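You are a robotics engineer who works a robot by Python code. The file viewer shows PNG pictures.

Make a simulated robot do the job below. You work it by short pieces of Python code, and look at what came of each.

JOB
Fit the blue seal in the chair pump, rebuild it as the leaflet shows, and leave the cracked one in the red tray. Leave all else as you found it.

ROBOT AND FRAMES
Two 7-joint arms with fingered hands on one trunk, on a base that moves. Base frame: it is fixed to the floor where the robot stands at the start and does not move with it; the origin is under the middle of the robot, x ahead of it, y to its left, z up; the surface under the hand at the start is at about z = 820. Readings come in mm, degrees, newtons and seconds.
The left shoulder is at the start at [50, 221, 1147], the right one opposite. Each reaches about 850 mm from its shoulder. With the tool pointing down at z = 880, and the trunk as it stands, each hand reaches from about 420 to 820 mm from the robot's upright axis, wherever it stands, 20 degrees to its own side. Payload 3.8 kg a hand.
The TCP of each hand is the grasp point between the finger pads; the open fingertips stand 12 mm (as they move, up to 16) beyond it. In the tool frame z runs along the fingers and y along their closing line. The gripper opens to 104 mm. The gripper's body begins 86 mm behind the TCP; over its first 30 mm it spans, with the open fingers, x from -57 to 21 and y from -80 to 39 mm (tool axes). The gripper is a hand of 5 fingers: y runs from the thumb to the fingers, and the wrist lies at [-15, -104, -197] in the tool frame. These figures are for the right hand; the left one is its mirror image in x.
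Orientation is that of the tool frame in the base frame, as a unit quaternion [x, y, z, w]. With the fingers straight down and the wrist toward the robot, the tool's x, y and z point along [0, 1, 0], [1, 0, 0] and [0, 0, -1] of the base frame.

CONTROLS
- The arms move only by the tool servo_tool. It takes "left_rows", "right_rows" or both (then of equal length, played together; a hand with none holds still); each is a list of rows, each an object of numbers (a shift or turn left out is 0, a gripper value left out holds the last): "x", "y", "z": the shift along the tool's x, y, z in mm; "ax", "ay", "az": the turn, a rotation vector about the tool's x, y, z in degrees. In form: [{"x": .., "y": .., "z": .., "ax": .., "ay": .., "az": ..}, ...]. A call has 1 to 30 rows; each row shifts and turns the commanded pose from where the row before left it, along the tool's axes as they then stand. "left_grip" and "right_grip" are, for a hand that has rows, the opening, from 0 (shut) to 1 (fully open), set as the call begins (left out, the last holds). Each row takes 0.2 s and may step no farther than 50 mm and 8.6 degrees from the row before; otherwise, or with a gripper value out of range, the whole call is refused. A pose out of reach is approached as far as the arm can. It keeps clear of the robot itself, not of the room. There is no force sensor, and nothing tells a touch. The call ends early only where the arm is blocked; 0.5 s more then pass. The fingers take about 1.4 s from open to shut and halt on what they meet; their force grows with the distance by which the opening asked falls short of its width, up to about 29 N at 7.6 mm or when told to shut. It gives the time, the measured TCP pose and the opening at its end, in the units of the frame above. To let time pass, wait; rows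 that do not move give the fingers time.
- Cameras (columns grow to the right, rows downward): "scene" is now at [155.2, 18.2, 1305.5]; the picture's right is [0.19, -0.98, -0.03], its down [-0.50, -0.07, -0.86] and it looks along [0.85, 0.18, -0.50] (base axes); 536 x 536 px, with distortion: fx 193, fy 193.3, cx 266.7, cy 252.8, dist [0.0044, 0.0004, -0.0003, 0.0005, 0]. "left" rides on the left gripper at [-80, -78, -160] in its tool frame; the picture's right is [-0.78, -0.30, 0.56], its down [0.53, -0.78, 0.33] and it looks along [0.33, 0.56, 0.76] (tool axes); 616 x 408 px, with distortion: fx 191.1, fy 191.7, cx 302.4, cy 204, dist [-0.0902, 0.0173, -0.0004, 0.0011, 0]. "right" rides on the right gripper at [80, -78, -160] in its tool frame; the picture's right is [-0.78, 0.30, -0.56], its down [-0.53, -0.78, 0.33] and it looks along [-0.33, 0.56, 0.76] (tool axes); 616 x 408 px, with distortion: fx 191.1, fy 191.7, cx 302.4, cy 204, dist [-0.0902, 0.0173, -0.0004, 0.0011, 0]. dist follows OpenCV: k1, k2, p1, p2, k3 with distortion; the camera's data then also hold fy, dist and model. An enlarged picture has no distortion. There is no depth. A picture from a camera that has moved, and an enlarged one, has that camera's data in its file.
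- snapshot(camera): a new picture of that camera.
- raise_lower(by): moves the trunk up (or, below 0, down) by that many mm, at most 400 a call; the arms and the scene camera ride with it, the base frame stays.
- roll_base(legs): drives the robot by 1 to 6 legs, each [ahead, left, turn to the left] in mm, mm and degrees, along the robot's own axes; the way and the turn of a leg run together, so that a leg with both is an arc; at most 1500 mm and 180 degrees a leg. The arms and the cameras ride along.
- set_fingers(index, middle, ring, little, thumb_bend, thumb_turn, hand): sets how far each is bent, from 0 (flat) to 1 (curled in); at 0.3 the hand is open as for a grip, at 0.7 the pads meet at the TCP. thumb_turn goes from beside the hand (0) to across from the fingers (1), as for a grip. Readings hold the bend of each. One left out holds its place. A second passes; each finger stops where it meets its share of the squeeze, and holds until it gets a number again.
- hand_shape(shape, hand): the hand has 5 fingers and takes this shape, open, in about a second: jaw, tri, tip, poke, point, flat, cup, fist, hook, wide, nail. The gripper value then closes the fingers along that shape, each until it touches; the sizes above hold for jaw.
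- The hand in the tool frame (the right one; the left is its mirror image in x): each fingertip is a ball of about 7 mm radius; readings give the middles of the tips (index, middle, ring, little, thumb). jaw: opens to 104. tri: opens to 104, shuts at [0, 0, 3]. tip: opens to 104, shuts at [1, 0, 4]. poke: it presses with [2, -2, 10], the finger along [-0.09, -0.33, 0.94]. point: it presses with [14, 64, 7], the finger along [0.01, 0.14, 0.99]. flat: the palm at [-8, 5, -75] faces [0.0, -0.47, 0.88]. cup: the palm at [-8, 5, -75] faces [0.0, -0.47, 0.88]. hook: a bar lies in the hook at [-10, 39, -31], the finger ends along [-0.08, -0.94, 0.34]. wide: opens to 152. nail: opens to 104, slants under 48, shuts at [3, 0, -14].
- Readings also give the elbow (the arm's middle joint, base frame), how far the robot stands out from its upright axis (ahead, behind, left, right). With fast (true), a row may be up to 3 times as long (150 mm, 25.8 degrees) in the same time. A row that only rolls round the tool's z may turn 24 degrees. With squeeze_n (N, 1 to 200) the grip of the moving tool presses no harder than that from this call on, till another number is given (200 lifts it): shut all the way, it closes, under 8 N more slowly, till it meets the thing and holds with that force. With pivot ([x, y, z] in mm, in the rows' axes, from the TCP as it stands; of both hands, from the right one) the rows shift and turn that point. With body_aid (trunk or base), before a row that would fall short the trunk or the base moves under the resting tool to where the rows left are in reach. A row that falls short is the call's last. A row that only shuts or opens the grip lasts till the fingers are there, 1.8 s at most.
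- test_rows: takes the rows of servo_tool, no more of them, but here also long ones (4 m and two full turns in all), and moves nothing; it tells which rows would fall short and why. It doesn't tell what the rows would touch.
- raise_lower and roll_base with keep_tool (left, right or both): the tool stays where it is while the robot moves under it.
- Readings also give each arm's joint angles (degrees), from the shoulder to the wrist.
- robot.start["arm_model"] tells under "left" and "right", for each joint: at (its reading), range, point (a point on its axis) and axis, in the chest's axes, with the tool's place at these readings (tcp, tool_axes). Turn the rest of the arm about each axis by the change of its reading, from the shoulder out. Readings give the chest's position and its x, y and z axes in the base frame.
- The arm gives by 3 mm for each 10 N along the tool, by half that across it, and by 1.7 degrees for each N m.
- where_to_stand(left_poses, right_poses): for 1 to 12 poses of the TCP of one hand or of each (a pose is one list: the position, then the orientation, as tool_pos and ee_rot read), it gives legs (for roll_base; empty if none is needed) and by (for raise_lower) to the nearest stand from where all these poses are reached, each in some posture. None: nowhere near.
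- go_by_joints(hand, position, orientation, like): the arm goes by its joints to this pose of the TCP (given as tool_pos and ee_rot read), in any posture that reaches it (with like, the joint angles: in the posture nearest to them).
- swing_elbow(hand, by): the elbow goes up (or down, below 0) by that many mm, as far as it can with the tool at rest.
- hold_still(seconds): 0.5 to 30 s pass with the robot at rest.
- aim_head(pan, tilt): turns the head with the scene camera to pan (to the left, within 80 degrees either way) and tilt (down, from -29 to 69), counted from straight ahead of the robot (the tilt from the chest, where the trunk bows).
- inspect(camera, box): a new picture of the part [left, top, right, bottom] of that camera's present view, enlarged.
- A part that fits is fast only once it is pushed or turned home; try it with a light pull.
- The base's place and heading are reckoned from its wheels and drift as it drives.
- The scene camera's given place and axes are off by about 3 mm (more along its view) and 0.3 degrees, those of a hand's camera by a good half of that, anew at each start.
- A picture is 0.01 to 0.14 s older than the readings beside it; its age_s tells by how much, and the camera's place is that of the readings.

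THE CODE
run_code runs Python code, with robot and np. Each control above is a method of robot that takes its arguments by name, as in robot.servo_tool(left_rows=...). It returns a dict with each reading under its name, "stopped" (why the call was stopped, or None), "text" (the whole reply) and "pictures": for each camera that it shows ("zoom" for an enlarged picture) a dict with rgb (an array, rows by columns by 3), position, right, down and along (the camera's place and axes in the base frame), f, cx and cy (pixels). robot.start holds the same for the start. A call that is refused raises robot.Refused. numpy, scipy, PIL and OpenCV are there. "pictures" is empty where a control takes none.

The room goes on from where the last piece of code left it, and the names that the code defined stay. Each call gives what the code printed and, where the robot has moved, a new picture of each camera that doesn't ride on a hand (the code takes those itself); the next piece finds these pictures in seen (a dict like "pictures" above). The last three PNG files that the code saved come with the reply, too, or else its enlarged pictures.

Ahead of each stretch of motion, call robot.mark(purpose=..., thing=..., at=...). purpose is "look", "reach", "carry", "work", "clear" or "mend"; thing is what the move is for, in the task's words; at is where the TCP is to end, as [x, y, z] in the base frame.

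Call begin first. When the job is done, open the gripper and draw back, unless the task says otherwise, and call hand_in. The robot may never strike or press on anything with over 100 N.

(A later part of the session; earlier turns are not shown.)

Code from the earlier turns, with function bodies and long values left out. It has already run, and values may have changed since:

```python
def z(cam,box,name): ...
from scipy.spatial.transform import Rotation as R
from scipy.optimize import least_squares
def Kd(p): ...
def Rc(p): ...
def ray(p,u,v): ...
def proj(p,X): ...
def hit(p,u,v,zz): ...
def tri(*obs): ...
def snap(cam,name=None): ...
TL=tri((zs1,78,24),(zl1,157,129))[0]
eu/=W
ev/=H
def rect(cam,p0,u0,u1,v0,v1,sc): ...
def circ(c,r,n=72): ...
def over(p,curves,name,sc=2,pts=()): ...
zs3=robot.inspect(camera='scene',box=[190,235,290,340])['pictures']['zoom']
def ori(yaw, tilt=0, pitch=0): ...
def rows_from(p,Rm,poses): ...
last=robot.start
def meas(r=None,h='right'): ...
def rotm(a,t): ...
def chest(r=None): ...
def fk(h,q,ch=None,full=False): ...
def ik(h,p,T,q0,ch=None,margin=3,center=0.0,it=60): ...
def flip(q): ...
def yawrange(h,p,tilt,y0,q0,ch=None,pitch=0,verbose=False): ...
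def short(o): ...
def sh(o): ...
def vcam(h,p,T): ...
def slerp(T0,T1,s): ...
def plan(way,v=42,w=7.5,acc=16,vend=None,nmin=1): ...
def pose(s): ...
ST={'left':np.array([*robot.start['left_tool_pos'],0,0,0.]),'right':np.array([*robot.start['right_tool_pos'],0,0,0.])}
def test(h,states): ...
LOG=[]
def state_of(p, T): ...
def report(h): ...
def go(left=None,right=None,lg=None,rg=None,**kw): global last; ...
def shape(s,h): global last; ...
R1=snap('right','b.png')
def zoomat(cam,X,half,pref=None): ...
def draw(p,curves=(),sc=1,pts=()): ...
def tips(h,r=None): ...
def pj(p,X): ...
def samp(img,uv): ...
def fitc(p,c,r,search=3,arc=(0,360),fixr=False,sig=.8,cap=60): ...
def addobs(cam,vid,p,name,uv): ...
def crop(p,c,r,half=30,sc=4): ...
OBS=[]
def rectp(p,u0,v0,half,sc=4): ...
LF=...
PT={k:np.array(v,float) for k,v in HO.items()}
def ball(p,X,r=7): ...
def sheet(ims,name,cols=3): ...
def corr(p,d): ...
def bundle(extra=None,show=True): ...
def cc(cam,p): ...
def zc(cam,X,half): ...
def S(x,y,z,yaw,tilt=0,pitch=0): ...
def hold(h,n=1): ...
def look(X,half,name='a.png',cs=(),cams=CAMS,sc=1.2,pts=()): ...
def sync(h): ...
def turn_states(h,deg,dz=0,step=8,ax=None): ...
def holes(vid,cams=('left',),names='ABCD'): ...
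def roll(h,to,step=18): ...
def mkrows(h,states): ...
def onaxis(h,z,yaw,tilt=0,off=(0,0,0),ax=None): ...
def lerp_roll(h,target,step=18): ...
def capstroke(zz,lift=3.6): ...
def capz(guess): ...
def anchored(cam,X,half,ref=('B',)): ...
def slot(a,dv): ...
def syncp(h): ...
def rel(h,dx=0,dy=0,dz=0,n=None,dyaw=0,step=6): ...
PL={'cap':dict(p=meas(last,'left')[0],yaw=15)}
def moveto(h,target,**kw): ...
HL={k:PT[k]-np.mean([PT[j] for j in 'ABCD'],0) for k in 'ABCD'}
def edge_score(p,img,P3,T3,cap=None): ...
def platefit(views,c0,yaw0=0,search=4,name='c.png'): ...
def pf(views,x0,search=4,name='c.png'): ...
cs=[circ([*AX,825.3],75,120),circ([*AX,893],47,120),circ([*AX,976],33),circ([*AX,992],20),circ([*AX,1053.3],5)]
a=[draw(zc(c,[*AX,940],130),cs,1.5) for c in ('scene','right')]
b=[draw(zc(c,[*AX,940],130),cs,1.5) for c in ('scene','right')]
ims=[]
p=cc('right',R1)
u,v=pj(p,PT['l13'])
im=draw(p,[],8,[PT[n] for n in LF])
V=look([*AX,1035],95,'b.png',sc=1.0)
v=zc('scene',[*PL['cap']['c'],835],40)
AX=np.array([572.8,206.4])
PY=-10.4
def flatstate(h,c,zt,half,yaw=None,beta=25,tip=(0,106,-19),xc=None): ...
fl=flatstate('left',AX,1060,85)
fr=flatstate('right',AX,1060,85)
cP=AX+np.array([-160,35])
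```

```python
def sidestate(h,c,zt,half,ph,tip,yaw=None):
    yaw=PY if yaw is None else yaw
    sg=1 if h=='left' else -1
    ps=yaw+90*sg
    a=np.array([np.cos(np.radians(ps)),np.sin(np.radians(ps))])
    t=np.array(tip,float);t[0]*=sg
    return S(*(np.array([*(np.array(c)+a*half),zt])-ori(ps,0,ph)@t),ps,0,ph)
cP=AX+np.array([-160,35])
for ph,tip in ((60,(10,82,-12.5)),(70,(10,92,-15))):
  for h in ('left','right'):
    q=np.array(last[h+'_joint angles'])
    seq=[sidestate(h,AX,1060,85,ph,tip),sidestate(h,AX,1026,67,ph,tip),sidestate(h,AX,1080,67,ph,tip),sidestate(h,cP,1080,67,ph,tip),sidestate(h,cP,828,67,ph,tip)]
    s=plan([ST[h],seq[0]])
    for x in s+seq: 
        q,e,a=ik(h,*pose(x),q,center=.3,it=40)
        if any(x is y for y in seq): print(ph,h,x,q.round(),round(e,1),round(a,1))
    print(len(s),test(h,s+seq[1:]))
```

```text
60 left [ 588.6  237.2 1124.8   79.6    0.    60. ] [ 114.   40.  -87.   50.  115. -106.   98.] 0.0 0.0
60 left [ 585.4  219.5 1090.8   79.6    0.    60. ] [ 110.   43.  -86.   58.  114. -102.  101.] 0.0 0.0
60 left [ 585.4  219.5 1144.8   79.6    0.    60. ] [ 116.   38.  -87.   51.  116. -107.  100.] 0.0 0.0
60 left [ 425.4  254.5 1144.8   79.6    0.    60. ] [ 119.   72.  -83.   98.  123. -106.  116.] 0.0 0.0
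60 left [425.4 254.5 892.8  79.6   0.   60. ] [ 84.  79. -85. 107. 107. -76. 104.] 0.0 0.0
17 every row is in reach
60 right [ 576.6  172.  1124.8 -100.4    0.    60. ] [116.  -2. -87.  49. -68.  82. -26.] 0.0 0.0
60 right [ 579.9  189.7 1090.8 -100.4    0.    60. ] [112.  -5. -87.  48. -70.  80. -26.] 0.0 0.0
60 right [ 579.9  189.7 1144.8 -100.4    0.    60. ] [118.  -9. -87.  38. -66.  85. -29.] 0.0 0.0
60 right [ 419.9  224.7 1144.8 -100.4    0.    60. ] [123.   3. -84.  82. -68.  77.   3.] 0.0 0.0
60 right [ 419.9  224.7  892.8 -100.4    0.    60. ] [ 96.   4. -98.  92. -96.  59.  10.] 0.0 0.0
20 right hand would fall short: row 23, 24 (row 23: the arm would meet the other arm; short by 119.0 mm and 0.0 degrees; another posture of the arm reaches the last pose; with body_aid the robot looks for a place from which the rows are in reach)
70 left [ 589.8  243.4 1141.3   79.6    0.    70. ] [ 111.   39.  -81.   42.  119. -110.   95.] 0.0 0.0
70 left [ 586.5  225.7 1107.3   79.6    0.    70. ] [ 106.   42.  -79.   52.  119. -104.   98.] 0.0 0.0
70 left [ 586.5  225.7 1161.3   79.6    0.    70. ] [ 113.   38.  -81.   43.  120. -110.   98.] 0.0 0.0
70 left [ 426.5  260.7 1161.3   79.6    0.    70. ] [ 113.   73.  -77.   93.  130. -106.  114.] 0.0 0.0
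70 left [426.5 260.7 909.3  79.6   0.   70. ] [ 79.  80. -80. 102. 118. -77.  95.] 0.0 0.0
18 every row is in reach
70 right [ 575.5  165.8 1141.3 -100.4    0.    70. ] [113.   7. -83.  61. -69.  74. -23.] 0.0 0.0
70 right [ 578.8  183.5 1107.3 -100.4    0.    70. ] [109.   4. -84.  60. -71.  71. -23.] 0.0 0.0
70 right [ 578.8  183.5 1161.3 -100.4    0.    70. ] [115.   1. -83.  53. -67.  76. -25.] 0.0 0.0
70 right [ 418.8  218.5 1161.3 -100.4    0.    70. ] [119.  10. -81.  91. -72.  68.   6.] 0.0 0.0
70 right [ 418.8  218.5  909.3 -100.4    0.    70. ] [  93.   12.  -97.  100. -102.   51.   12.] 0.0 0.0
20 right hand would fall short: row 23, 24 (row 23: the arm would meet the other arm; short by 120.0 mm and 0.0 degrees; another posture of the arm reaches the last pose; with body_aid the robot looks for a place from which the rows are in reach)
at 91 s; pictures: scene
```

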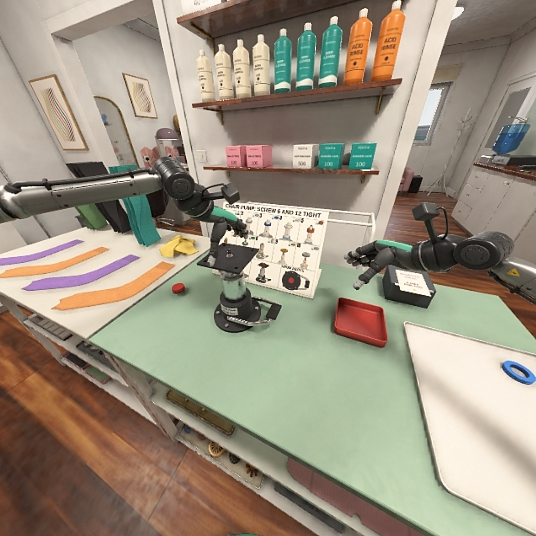

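```python
def fingers(h,**k):
    global last
    last=robot.set_fingers(hand=h,**k); print(h,last[h+'_fingertips'],last[h+'_bend'])
def test2(l,r):
    n=max(len(l),len(r));l=list(l)+[l[-1]]*(n-len(l));r=list(r)+[r[-1]]*(n-len(r))
    return robot.test_rows(left_rows=mkrows('left',l),right_rows=mkrows('right',r))['text']
robot.mark(purpose='mend',thing='seat plate',at=list(sidestate('left',AX,1026,67,60,(10,82,-12.5))[:3]))
for h in ('left','right'): fingers(h,index=.15,middle=.15,ring=.15,little=.1,thumb_bend=0.1,thumb_turn=0)
TIP={h:np.mean(last[h+'_fingertips'][:3],0)*[1 if h=='left' else -1,1,1] for h in ('left','right')};print(TIP)
syncp('left');syncp('right')
sl=plan([ST['left'],sidestate('left',AX,1055,88,60,TIP['left'])]);sr=plan([ST['right'],sidestate('right',AX,1055,88,60,TIP['right'])])
print(len(sl),len(sr),test2(sl+[sl[-1]]*(len(sr)-len(sl))+[sidestate('left',AX,1026,64,60,TIP['left'])],sr+[sidestate('right',AX,1026,64,60,TIP['right'])]))
```

```text
left [[-8.3, 77.6, -7.6], [10.9, 83.7, -1.7], [30.4, 80.3, -9.4], [49.7, 70.9, -29.0], [-42.7, -72.1, -10.3]] [0.15, 0.15, 0.15, 0.09, 0.21, 0.7]
right [[9.3, 76.0, -6.1], [-11.1, 84.9, -2.8], [-29.5, 79.0, -9.3], [-49.2, 69.2, -28.5], [53.5, -74.1, -18.2]] [0.17, 0.15, 0.15, 0.11, 0.1, 0.63]
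{'left': array([10.5, 79.9, -6. ]), 'right': array([10.4, 80. , -6.1])}
17 20 every row is in reach
left fingertips at the last pose, as now bent (base frame): [[603.0, 265.0, 1029.0], [583.0, 270.0, 1020.0], [565.0, 276.0, 1027.0], [548.0, 293.0, 1045.0], [675.0, 216.0, 1169.0]]
right fingertips at the last pose, as now bent (base frame): [[580.0, 141.0, 1029.0], [560.0, 143.0, 1020.0], [541.0, 144.0, 1027.0], [520.0, 137.0, 1046.0], [637.0, 197.0, 1165.0]]
at 94 s; pictures: scene
```

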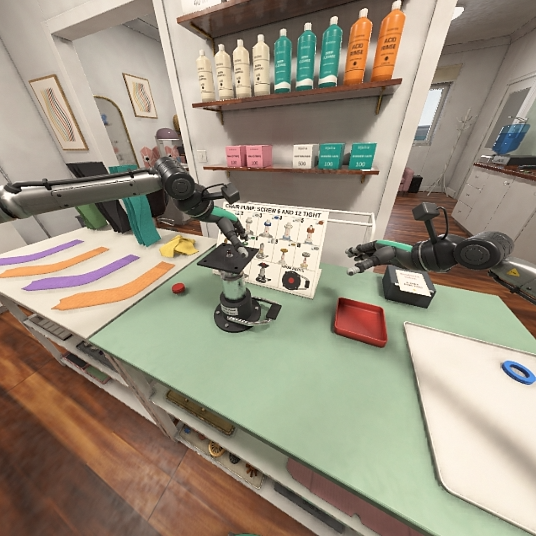

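```python
for h in ('left','right'): fingers(h,middle=.85,ring=.172)
syncp('left');syncp('right')
TIP={h:np.mean(np.array(last[h+'_fingertips'])[[0,2]],0)*[1 if h=='left' else -1,1,1] for h in ('left','right')};print(TIP)
sl=plan([ST['left'],sidestate('left',AX,1050,84,60,TIP['left'])]);sr=plan([ST['right'],sidestate('right',AX,1050,84,60,TIP['right'])])
t=test2(sl,sr);print(t)
if t.startswith('every'):
    go(left=sl,right=sr)
    for h in ('left','right'): print(last[h+'_fingertips'],tips(h))
    V=look([*AX,1045],110,sc=1.0)
    snap('left','b.png')
```

```text
left [[-9.8, 75.4, -6.3], [12.9, 51.9, 5.7], [29.9, 78.5, -7.7], [49.7, 70.9, -29.0], [-107.7, -42.8, -88.0]] [0.16, 0.35, 0.17, 0.09, 0.06, 0.03]
right [[8.7, 76.8, -5.9], [-10.3, -12.1, -14.9], [-29.5, 77.4, -7.4], [-49.9, 70.7, -30.3], [108.6, -44.8, -88.3]] [0.16, 0.8, 0.17, 0.09, 0.04, 0.03]
{'left': array([10.3, 78.9, -8. ]), 'right': array([10.4, 77.1, -6.7])}
every row is in reach
left fingertips at the last pose, as now bent (base frame): [[604.0, 286.0, 1048.0], [578.0, 265.0, 1064.0], [565.0, 293.0, 1049.0], [548.0, 311.0, 1066.0], [703.0, 277.0, 1193.0]]
right fingertips at the last pose, as now bent (base frame): [[575.0, 120.0, 1049.0], [564.0, 159.0, 1131.0], [539.0, 125.0, 1050.0], [515.0, 113.0, 1067.0], [672.0, 91.0, 1195.0]]
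left t 102.4 pos [ 587.4  243.7 1112.3] err [-2.3  2.2 -2. ] rot err [ 0.1 -0.1  0.1] w 161.4 q [ 123.   41. -107.   53.  128.  -99.   94.] stopped None
right t 102.4 pos [ 575.   164.2 1112.5] err [-0.9 -1.3 -0.9] rot err [ 0.1 -0.1 -0.1] w 161.9 q [105.  -1. -70.  55. -87.  89. -22.] stopped None
[[-9.3, 79.3, -8.3], [12.1, 35.6, 6.4], [29.9, 78.5, -7.7], [49.7, 70.9, -29.0], [-107.7, -42.8, -88.0]] [[ 605.   288.3 1047.9]
 [ 577.7  258.  1078.3]
 [ 566.3  294.3 1048.2]
 [ 549.4  312.3 1065.5]
 [ 703.   278.3 1193.7]]
[[8.9, 78.7, -8.0], [-9.3, -13.3, -27.9], [-28.9, 76.6, -6.4], [-49.9, 70.7, -30.3], [108.6, -44.8, -88.3]] [[ 575.4  117.2 1048.2]
 [ 562.6  148.6 1137.9]
 [ 538.7  126.5 1049.2]
 [ 514.8  112.9 1066.2]
 [ 671.7   91.  1195.5]]
at 102 s; pictures: scene, a.png, b.png
```

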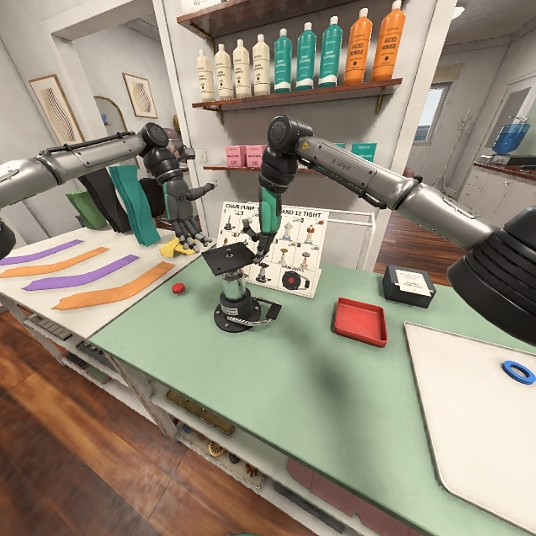

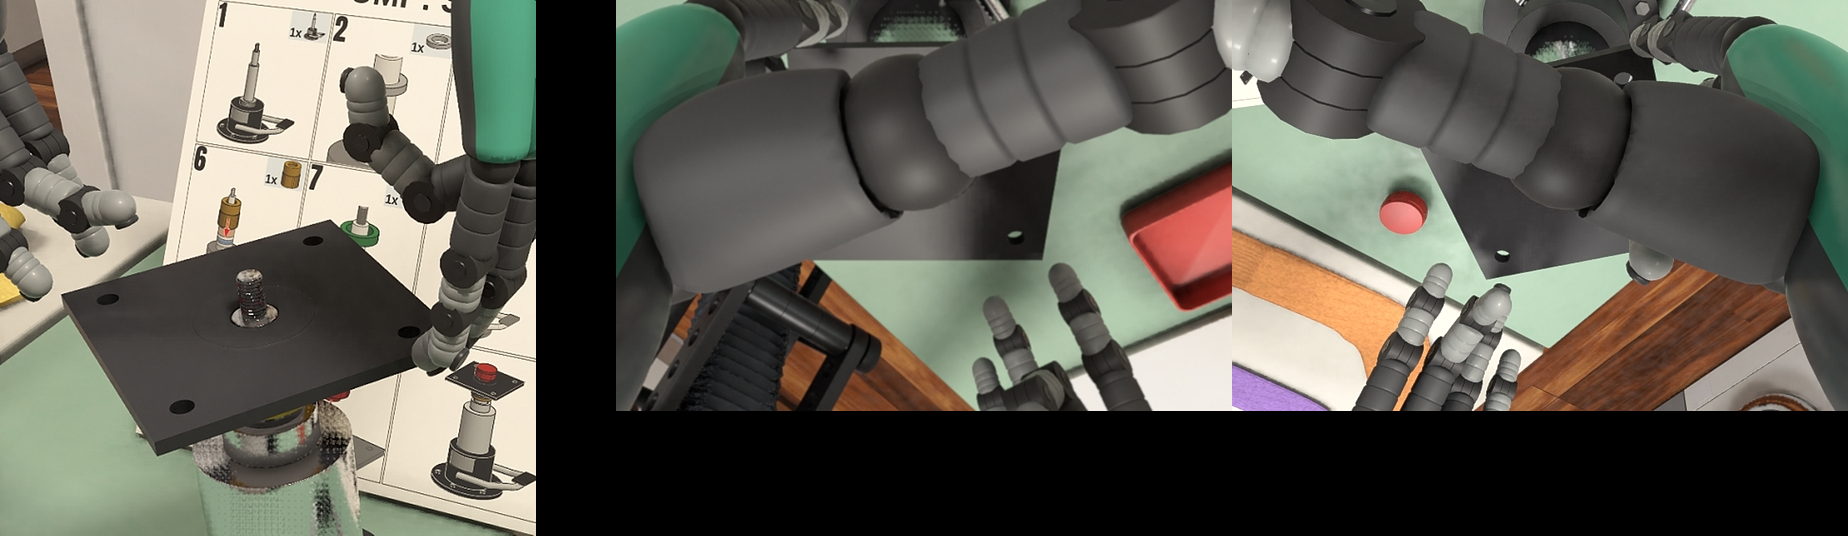

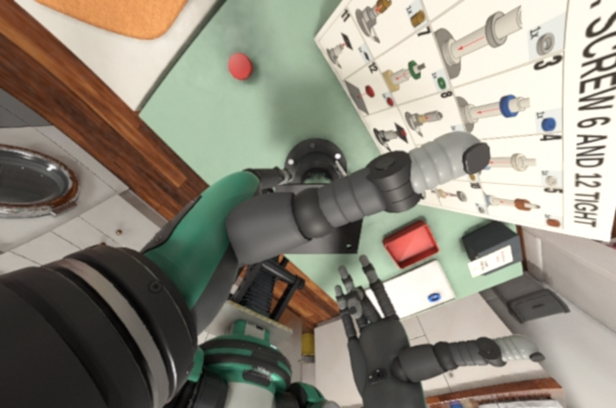

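```python
fingers('left',middle=.85,thumb_turn=0.35)
p=V['scene']
H=np.array([hit(p,*uv,1035.2) for uv in [(107,299),(181,407),(408,331),(313,241)]]);print(H,H.mean(0))
for i in range(4): d=H[(i+1)%4]-H[i];print(np.degrees(np.arctan2(d[1],d[0])))
V=look([*AX,1045],110,sc=1.0)
```

```text
left [[-9.3, 79.3, -8.3], [8.6, -11.2, -18.1], [29.9, 78.5, -7.7], [49.3, 70.5, -30.7], [-87.0, -65.2, -44.3]] [0.14, 0.81, 0.17, 0.11, 0.0, 0.35]
[[ 575.9  270.9 1035.2]
 [ 508.9  210.2 1035.2]
 [ 570.2  143.5 1035.2]
 [ 636.   203.5 1035.2]] [ 572.8  207.  1035.2]
-137.79939829167986
-47.393624566610974
42.38360358881416
131.69645971179136
at 104 s; pictures: scene, a.png
```

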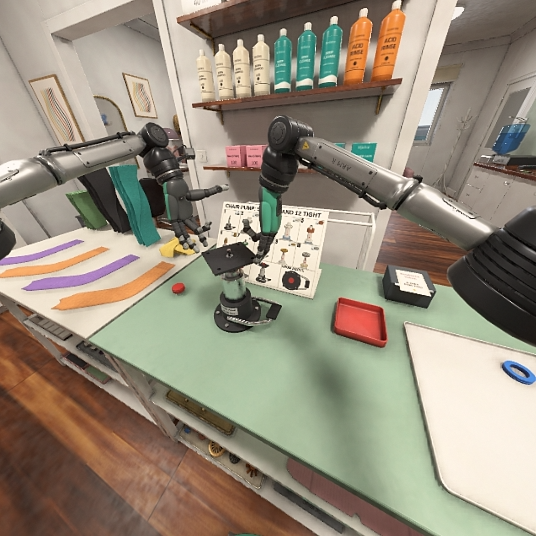

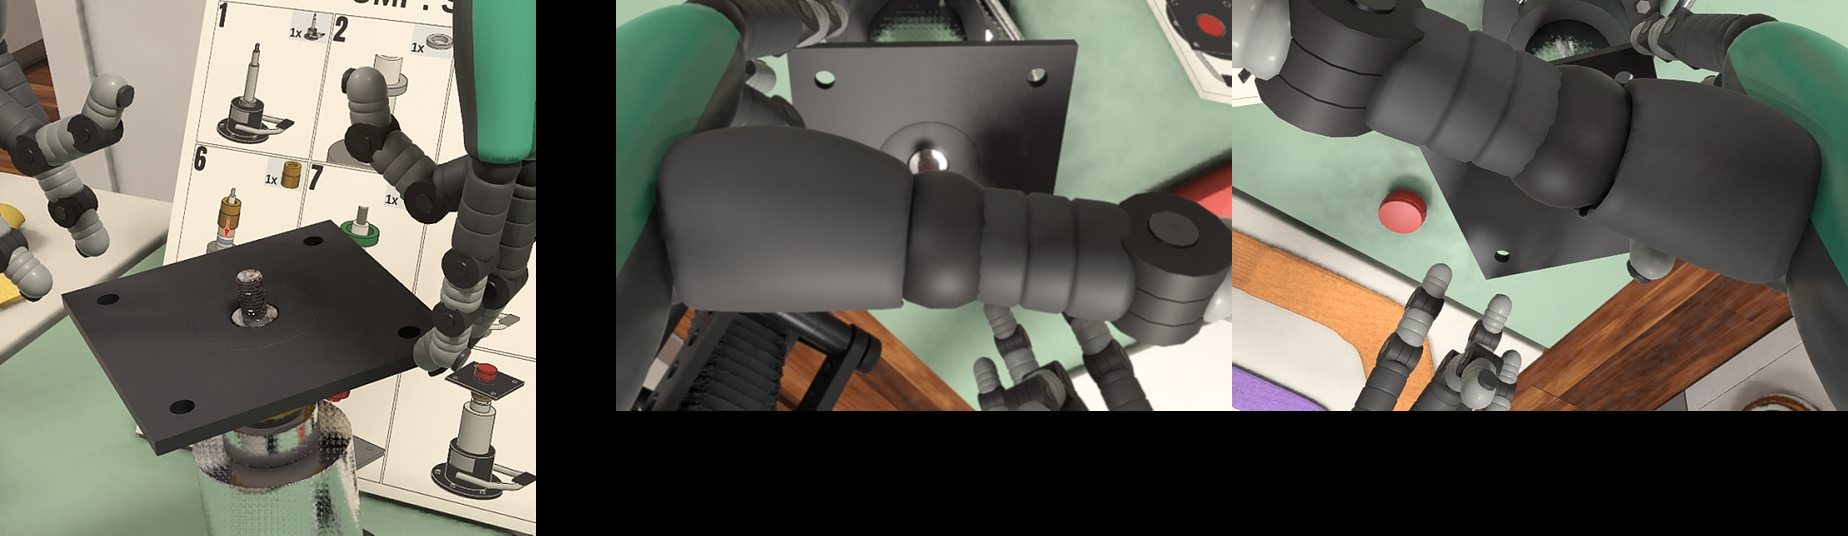

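```python
def bolts(cam,yaw,idx,zb=830,rb=61.5,name=None):
    p=zc(cam,[*AX,835],95);out=[];tl=[]
    for k in idx:
        a=np.radians(yaw+60*k);X=np.array([AX[0]+rb*np.cos(a),AX[1]+rb*np.sin(a),zb])
        c,_,s=fitc(p,X,5,search=5,fixr=True);out.append(c);tl.append(circ(c,5,20))
    if name: draw(p,tl,1.5).save(name)
    return np.array(out)
B=bolts('scene',-11,[2,3,5],name='a.png');print(B)
def rigid(B,idx,yaw):
    f=lambda x:np.concatenate([b[:2]-x[:2]-x[3]*np.array([np.cos(np.radians(x[2]+60*k)),np.sin(np.radians(x[2]+60*k))]) for b,k in zip(B,idx)])
    o=least_squares(f,[*AX,yaw,61.5]);return o.x,o.fun
print(rigid(B,[2,3,5],-11))
p=cc('scene',zs3);B0=np.array([fitc(p,[575.3+61.5*np.cos(np.radians(-11+60*k)),205.3+61.5*np.sin(np.radians(-11+60*k)),830],5,search=5,fixr=True)[0] for k in (2,3,5)])
print('at start',rigid(B0,[2,3,5],-11))
```

```text
[[554.2 266.9 830. ]
 [512.5 220.2 830. ]
 [593.3 148.5 830. ]]
(array([573.7, 207.6, -11.7,  62.4]), array([ 0.1,  0. , -0.1, -0.1, -0. ,  0.1]))
at start (array([575.9, 206.1, -12.9,  62.5]), array([ 0., -0., -0.,  0.,  0.,  0.]))
at 104 s; pictures: a.png
```

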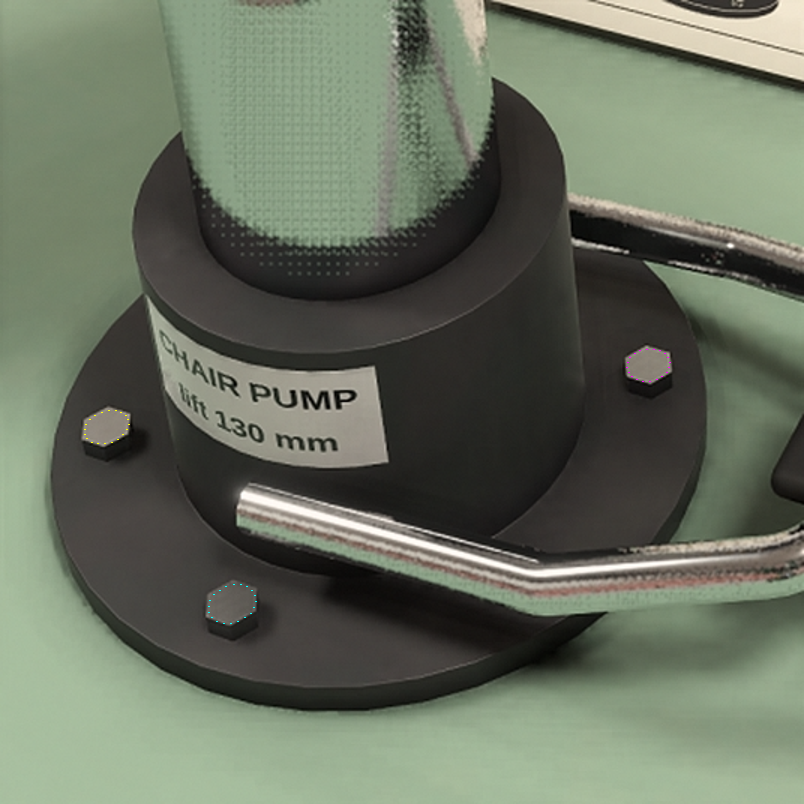

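```python
AX=np.array([573.0,206.7]);PY=-11.7
ua=np.array([np.cos(np.radians(PY+90)),np.sin(np.radians(PY+90))]);ut=np.array([-ua[1],ua[0]])  # ut: back toward the robot
for h in ('left','right'): TIP[h]=np.mean(np.array(last[h+'_fingertips'])[[0,2]],0)*[1 if h=='left' else -1,1,1]
def Ls(a,t,zt): return sidestate('left',AX+ut*t,zt,a,60,TIP['left'])
def Rs(a,t,zt): return sidestate('right',AX+ut*t,zt,a,60,TIP['right'])
syncp('left');syncp('right')
ang0=42.3+16.2-(PY+90)
way=plan([ST['left'],Ls(76,-43,1046),Ls(73,-43,1026)],acc=10,vend=7)
rr=69.3
sw=[Ls(rr*np.cos(np.radians(a)),rr*np.sin(np.radians(a))-19.5,1026) for a in np.linspace(ang0,16.2,9)]
sw=[Ls(68.5,-43,1026)]+sw
robot.mark(purpose='mend',thing='seat plate',at=list(sw[-1][:3]))
go(left=way+sw)
V=look([*AX,1035],100,sc=1.0,cams=['scene','left'],pts=tips('left'))
print(pf([(V['scene'],'ABCD')],[*AX,1035.2,0,0,1],7))
```

```text
left t 107.4 pos [ 588.2  224.5 1088.3] err [ 0.9  0.2 -2. ] rot err [-0.  -0.1  0.2] w 153.0 q [ 120.   42. -106.   57.  127.  -96.   95.] stopped None
(array([ 572.8,  206. , 1035.3,    0. ,    0.1,   -3.4]), array([-0.,  0.,  0., -0., -0.,  0.,  0., -0.]))
at 108 s; pictures: scene, a.png, c.png
```

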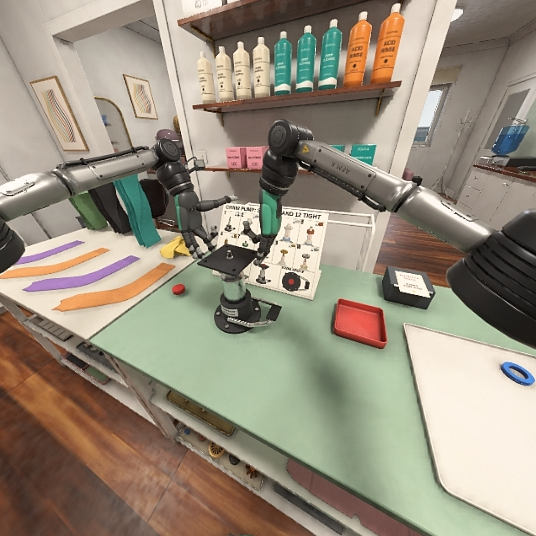

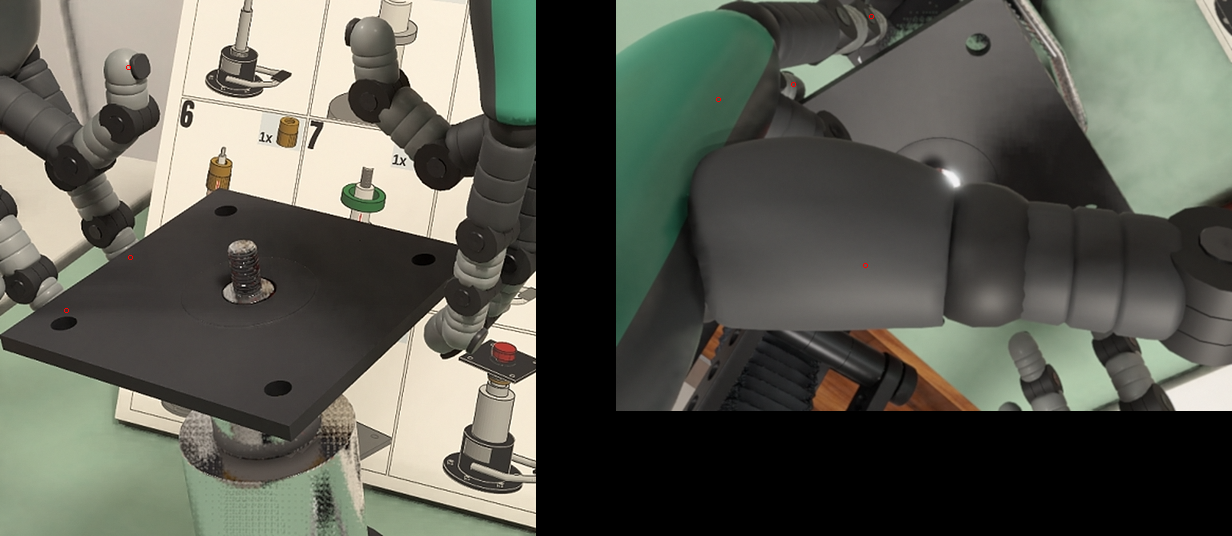

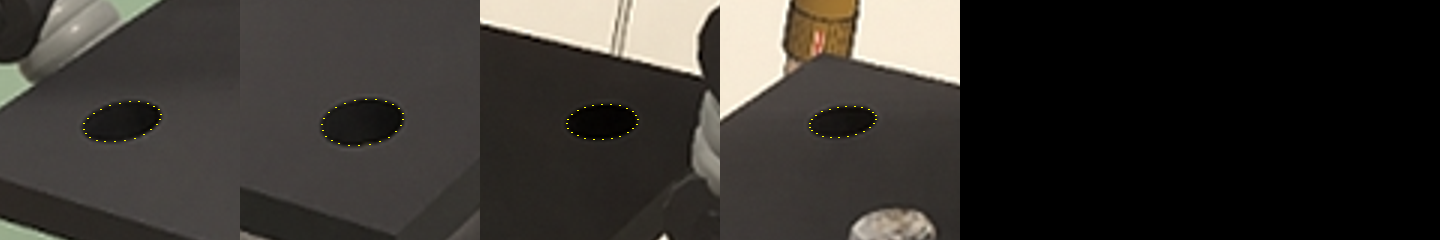

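```python
def rep2():
    for h in ('left','right'):
        t=tips(h)[[0,2]]; print(h,'tips a',(t[:,:2]-AX)@ua,'t',(t[:,:2]-AX)@ut,'z',t[:,2],'tool',last[h+'_fingertips'][0],last[h+'_fingertips'][2])
syncp('left');syncp('right')
sr=plan([ST['right'],Rs(74,0,1042),Rs(69,0,1025.5)],acc=10,vend=6)
sl=[Ls(68,0,1025.5)]
go(left=sl,right=sr);rep2()
syncp('left');syncp('right')
go(left=[Ls(a,0,1025.5) for a in (66,64,62,61)],right=[Rs(a,0,1025.5) for a in (66,64,62,61)]);rep2()
V=look([*AX,1035],100,sc=1.0,pts=np.r_[tips('left'),tips('right')])
print(pf([(V['scene'],'ABCD')],[*AX,1035.2,0,0,1],7))
```

```text
left t 108.8 pos [ 587.2  224.5 1088.7] err [-0.3 -1.3 -1.1] rot err [ 0.1 -0.1  0.3] w 153.0 q [ 120.   42. -106.   57.  127.  -96.   95.] stopped None
right t 108.8 pos [ 578.8  181.1 1090.2] err [ 0.9 -0.1  1.1] rot err [ 0.1 -0.1  0.1] w 161.9 q [107.  -2. -79.  52. -80.  82. -22.] stopped None
left tips a [67.3 66.2] t [-19.4  18.4] z [1024.2 1025.2] tool [-9.3, 79.3, -8.3] [28.5, 78.0, -8.1]
right tips a [-70.  -67.7] t [-19.9  17.9] z [1026. 1027.] tool [8.9, 78.7, -8.0] [-28.9, 76.6, -6.4]
left t 110.1 pos [ 585.5  220.3 1092.5] err [-0.6  1.4  2.7] rot err [ 0.2 -0.1  0.3] w 153.4 q [ 120.   42. -106.   58.  127.  -96.   96.] stopped None
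right t 110.1 pos [ 579.6  188.1 1088.6] err [ 0.  -1.  -0.5] rot err [-0.1 -0.   0.3] w 162.0 q [109.  -4. -82.  50. -77.  81. -23.] stopped None
left tips a [63.7 63.9] t [-18.9  19.5] z [1027.9 1027.8] tool [-9.7, 79.9, -8.8] [28.7, 80.2, -9.1]
right tips a [-65.  -62.1] t [-20.2  18.6] z [1023.1 1025. ] tool [9.7, 80.8, -8.9] [-29.1, 77.6, -7.2]
(array([ 568.9,  203.7, 1038.6,    0.4,    0.7,   -2.4]), array([-0.3,  0.3,  0.2, -0.2, -0.4,  0.2,  0.5, -0.3]))
at 110 s; pictures: scene, a.png, c.png
```

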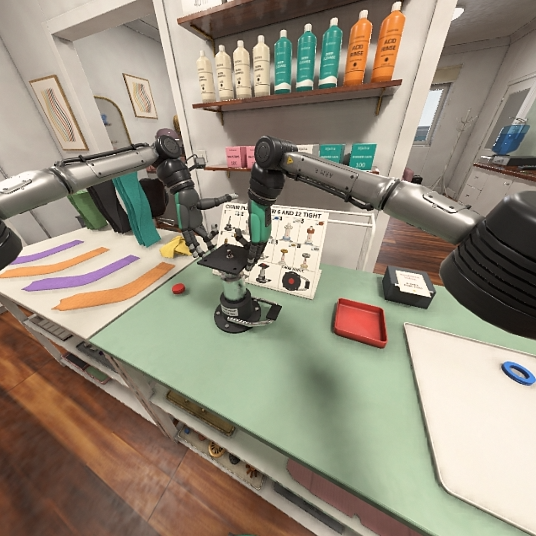

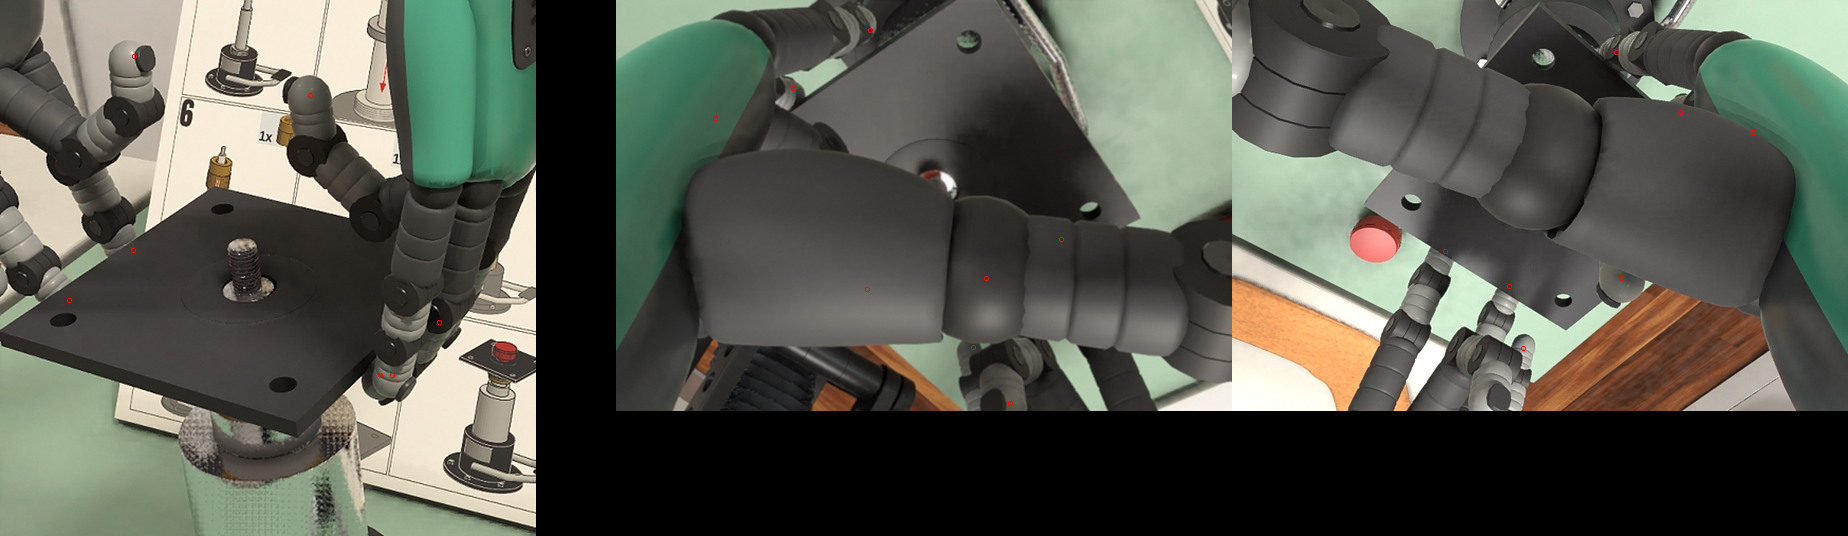

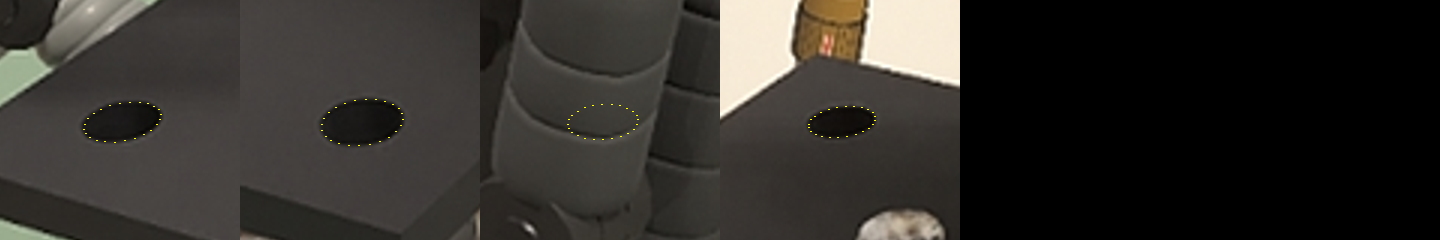

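```python
def both(d,n=None,sq=0,dzl=0,step=5):
    d=np.array(d,float);n=n or max(1,int(np.ceil(np.linalg.norm(d)/step)))
    dl=d+np.r_[-sq*ua,dzl];dr=d+np.r_[sq*ua,-dzl]
    return dict(left=rel('left',*dl,n=n),right=rel('right',*dr,n=n))
robot.mark(purpose='carry',thing='seat plate',at=[*(AX+ut*160+ua*15),890])
a=both([0,0,0],n=1,sq=2);b=both([0,0,9],n=3,sq=2)
go(left=a['left']+b['left'],right=a['right']+b['right']);rep2()
V=look([*AX,1040],100,sc=1.0)
print(pf([(V['scene'],'ABD')],[*AX,1043,0,0,-2],7))
print(pf([(V['scene'],'ABD'),(V['left'],'CD'),(V['right'],'ACD')],[*AX,1043,0,0,-2],7))
```

```text
left t 111.7 pos [ 585.5  221.5 1098.7] err [-0.1  4.5 -0.1] rot err [ 0.3 -0.3  0.3] w 153.7 q [ 121.   41. -105.   57.  127.  -97.   96.] stopped None
right t 111.7 pos [ 580.9  189.3 1097.7] err [ 0.9 -1.7 -0.4] rot err [-0.3  0.   0. ] w 162.5 q [110.  -5. -82.  48. -76.  82. -24.] stopped None
left tips a [65.5 64.3] t [-16.9  22.3] z [1034.6 1034.5] tool [-7.7, 79.8, -9.4] [31.5, 79.3, -8.6]
right tips a [-66.4 -64.4] t [-19.9  18.8] z [1031.3 1031.9] tool [8.6, 83.1, -10.5] [-30.1, 81.5, -9.0]
(array([ 547.7,  189.7, 1058.6,    0. ,   -0.8,   -5. ]), array([-0., -0., -0., -0.,  0., -0.]))
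(array([ 574.7,  204.6, 1040.4,    2.9,   -1.5,   -2. ]), array([ 2. , -0.2,  0.3, -0.4, -5.2,  1.4, -5.2, -6.1,  5.7,  1.3, -0.2, -2.4,  1.8,  1.7, -1. ,  0.7]))
at 112 s; pictures: scene, a.png, c.png
```

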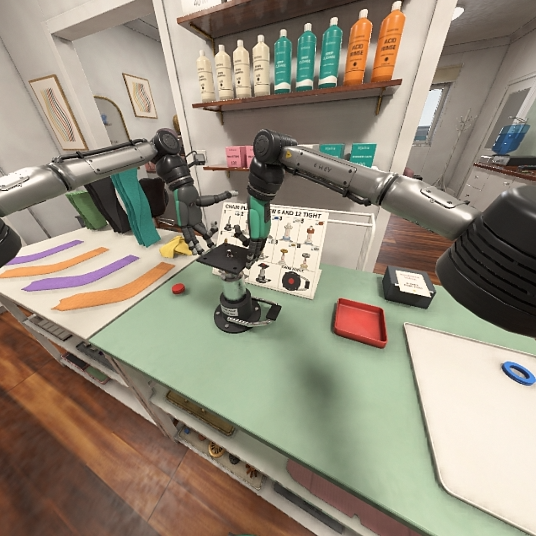

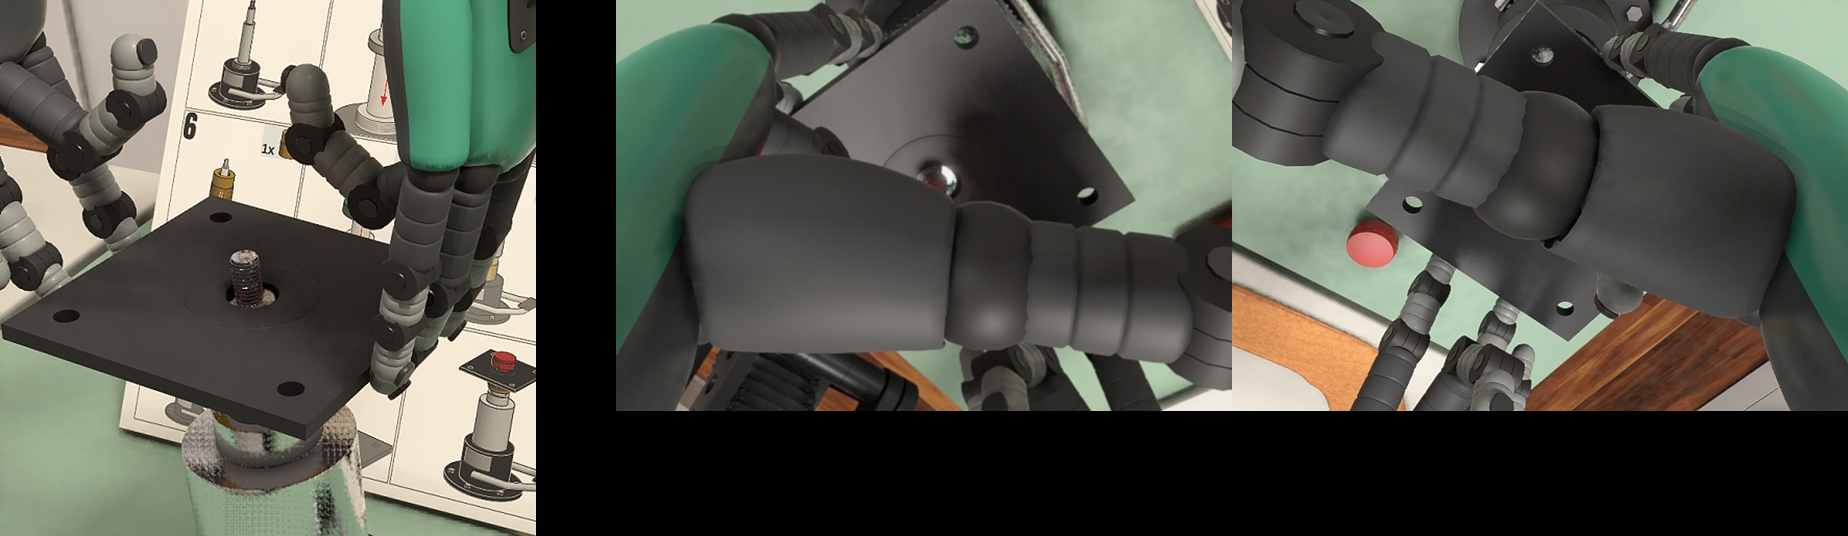

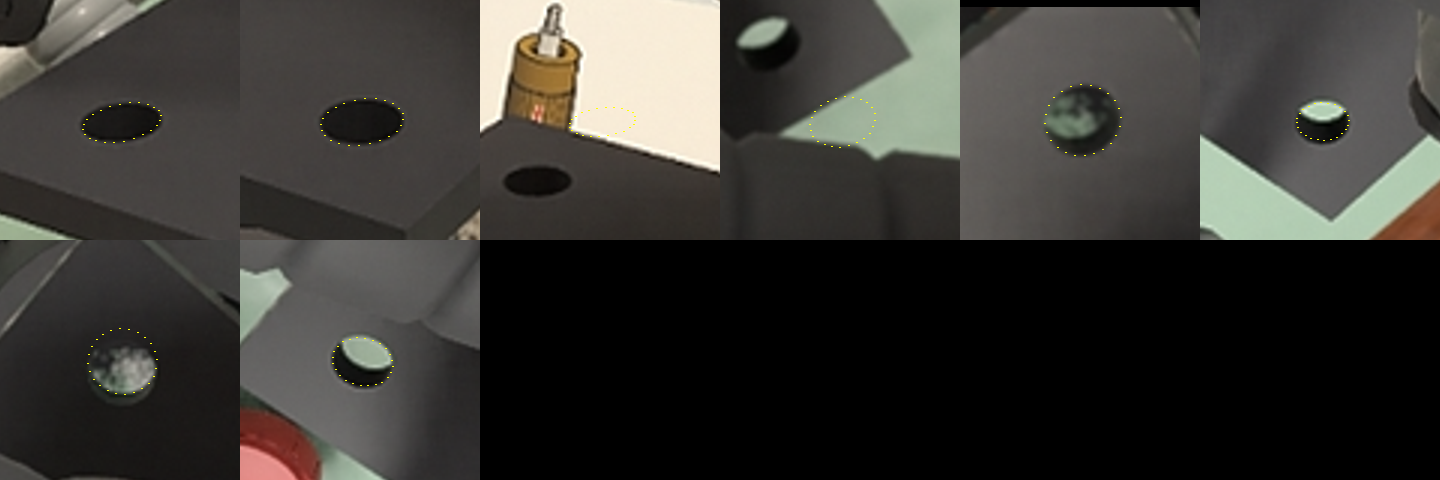

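```python
def pfit(obs,x0,w=None):
    def f(x):
        M=R.from_rotvec(np.radians(x[3:])).as_matrix()
        return np.concatenate([(pj(p,x[:3]+M@HL[k])-uv)*np.linalg.norm(x[:3]-p['position'])/p['f'] for p,k,uv in obs])
    o=least_squares(f,x0,loss='soft_l1',f_scale=.5);return o.x,o.fun
s,l,r_=V['scene'],V['left'],V['right']
x,res=pfit([(s,'A',(66,316)),(s,'B',(291,389)),(s,'D',(221,217)),(l,'D',(350,38)),(l,'C',(472,196)),(r_,'C',(310,55)),(r_,'D',(180,204)),(r_,'A',(333,308))],[*AX,1040,0,0,0]);print(x,res)
V2=look([*AX,1025],45,'b.png',cams=['scene'],sc=2,cs=[circ([*AX,1053.3],5),circ([*AX,976],33),circ([*AX,992],20)])
V3=look([*AX,940],130,'a.png',cams=['scene'],sc=2,cs=[circ([*AX,825.3],75,120),circ([*AX,893],47,120),circ([*AX,976],33)])
```

```text
[ 573.2  206.2 1037.5    4.7    2.8   -0.7] [-0.1 -0.1 -0.5 -0.1 -0.1 -0.3  1.2 -1.7  0.8 -0.9  1.1  0.   1.5  0.4  1.5 -0.5]
at 112 s; pictures: b.png, a.png
```

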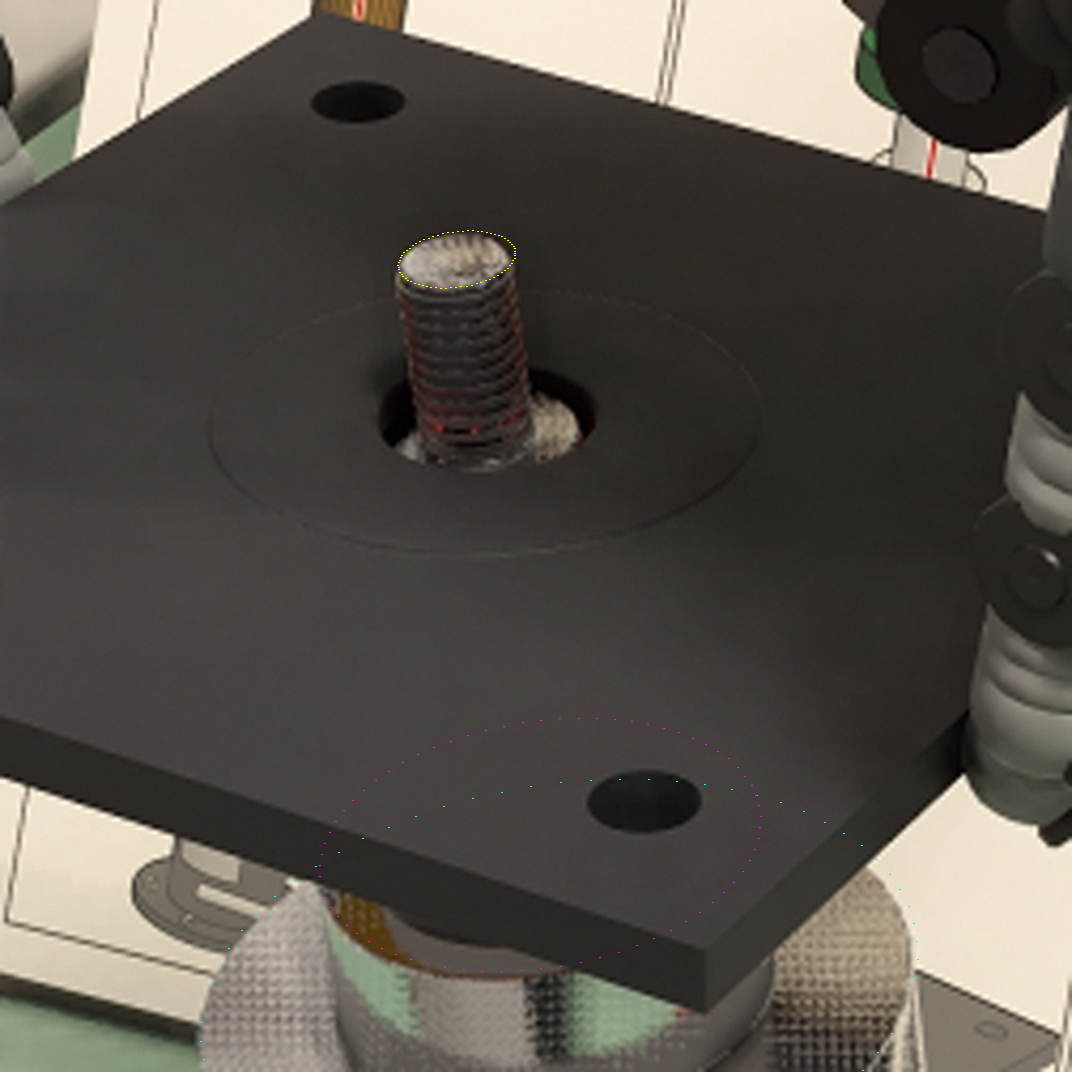

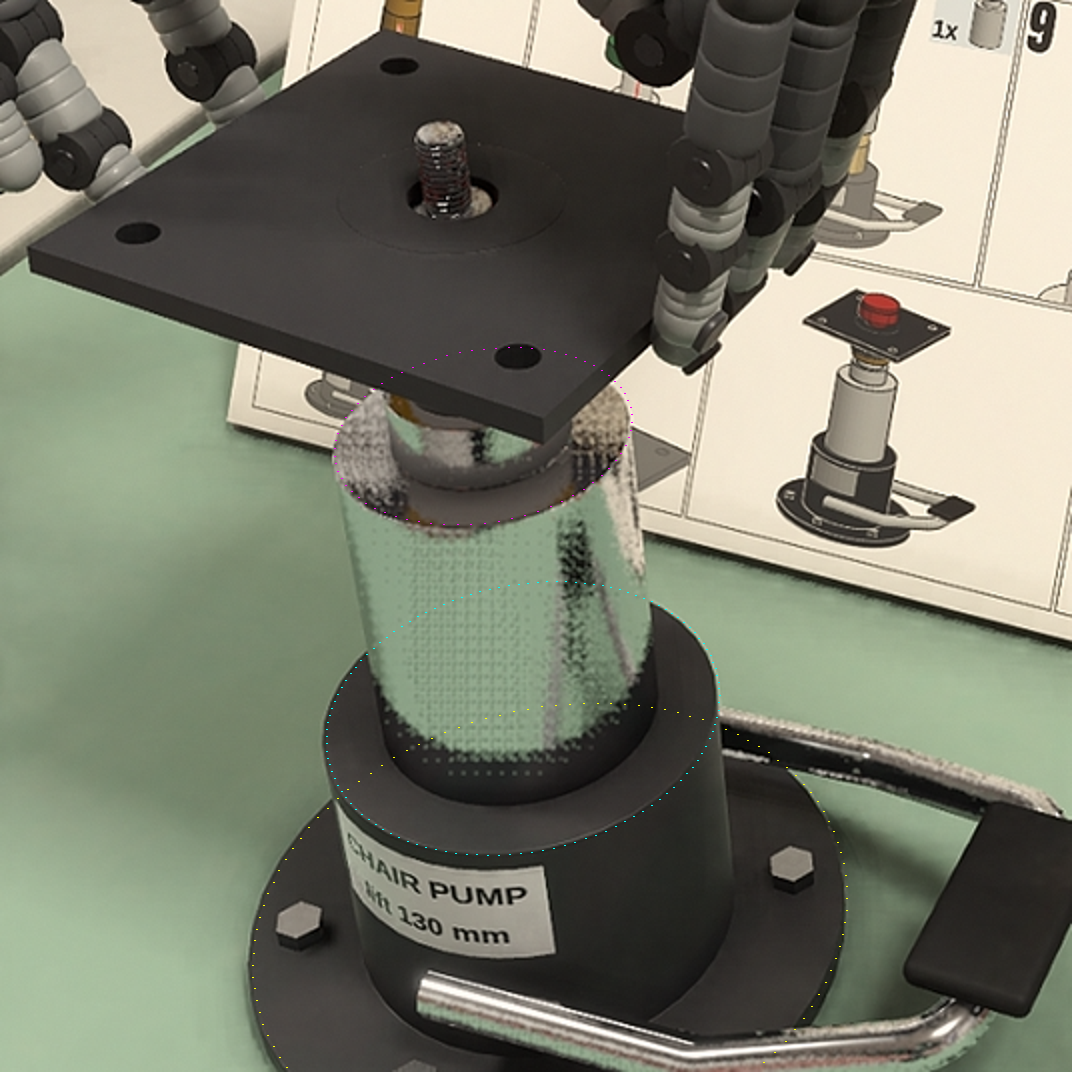

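```python
def slantlines(angs=(0,25,50)):
    cs=[]
    for h,sg in (('left',1),('right',-1)):
        for X in tips(h)[[0,2]]:
            for a in angs: cs.append(X+np.outer(np.linspace(0,45,30),np.r_[sg*ua*np.sin(np.radians(a)),np.cos(np.radians(a))]))
    return cs
cs=slantlines()
ims=[draw(zc('scene',tips('left')[[0,2]].mean(0)+[0,0,15],50),cs,1.5),draw(zc('scene',tips('right')[[0,2]].mean(0)+[0,0,15],50),cs,1.5)]
sheet(ims,'a.png',2)
for l in LOG[-5:]: print(l['left_bend'],l['right_bend'],l['left_tool_pos'],l['right_tool_pos'],l['left_ee_rot'],l['right_ee_rot'])
```

```text
[0.14, 0.47, 0.17, 0.09, 0.06, 0.03] [0.15, 0.85, 0.17, 0.09, 0.04, 0.03] [587.4, 243.7, 1112.3] [575.0, 164.2, 1112.5] [0.078, 0.863, -0.497, -0.044] [0.862, -0.079, 0.047, -0.499]
[0.14, 0.85, 0.17, 0.11, 0.0, 0.35] [0.15, 0.85, 0.17, 0.09, 0.04, 0.03] [588.2, 224.5, 1088.3] [575.3, 164.4, 1112.2] [0.087, 0.862, -0.498, -0.049] [0.862, -0.079, 0.047, -0.499]
[0.14, 0.85, 0.17, 0.11, 0.0, 0.35] [0.15, 0.85, 0.17, 0.09, 0.04, 0.03] [587.2, 224.5, 1088.7] [578.8, 181.1, 1090.2] [0.086, 0.862, -0.497, -0.049] [0.861, -0.087, 0.051, -0.498]
[0.13, 0.85, 0.16, 0.11, 0.0, 0.35] [0.14, 0.85, 0.16, 0.09, 0.04, 0.03] [585.5, 220.3, 1092.5] [579.6, 188.1, 1088.6] [0.086, 0.863, -0.496, -0.049] [0.862, -0.086, 0.05, -0.497]
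[0.14, 0.85, 0.16, 0.11, 0.0, 0.35] [0.12, 0.85, 0.13, 0.09, 0.04, 0.03] [585.5, 221.5, 1098.7] [580.9, 189.3, 1097.7] [0.087, 0.863, -0.495, -0.048] [0.863, -0.088, 0.051, -0.495]
at 112 s; pictures: a.png
```

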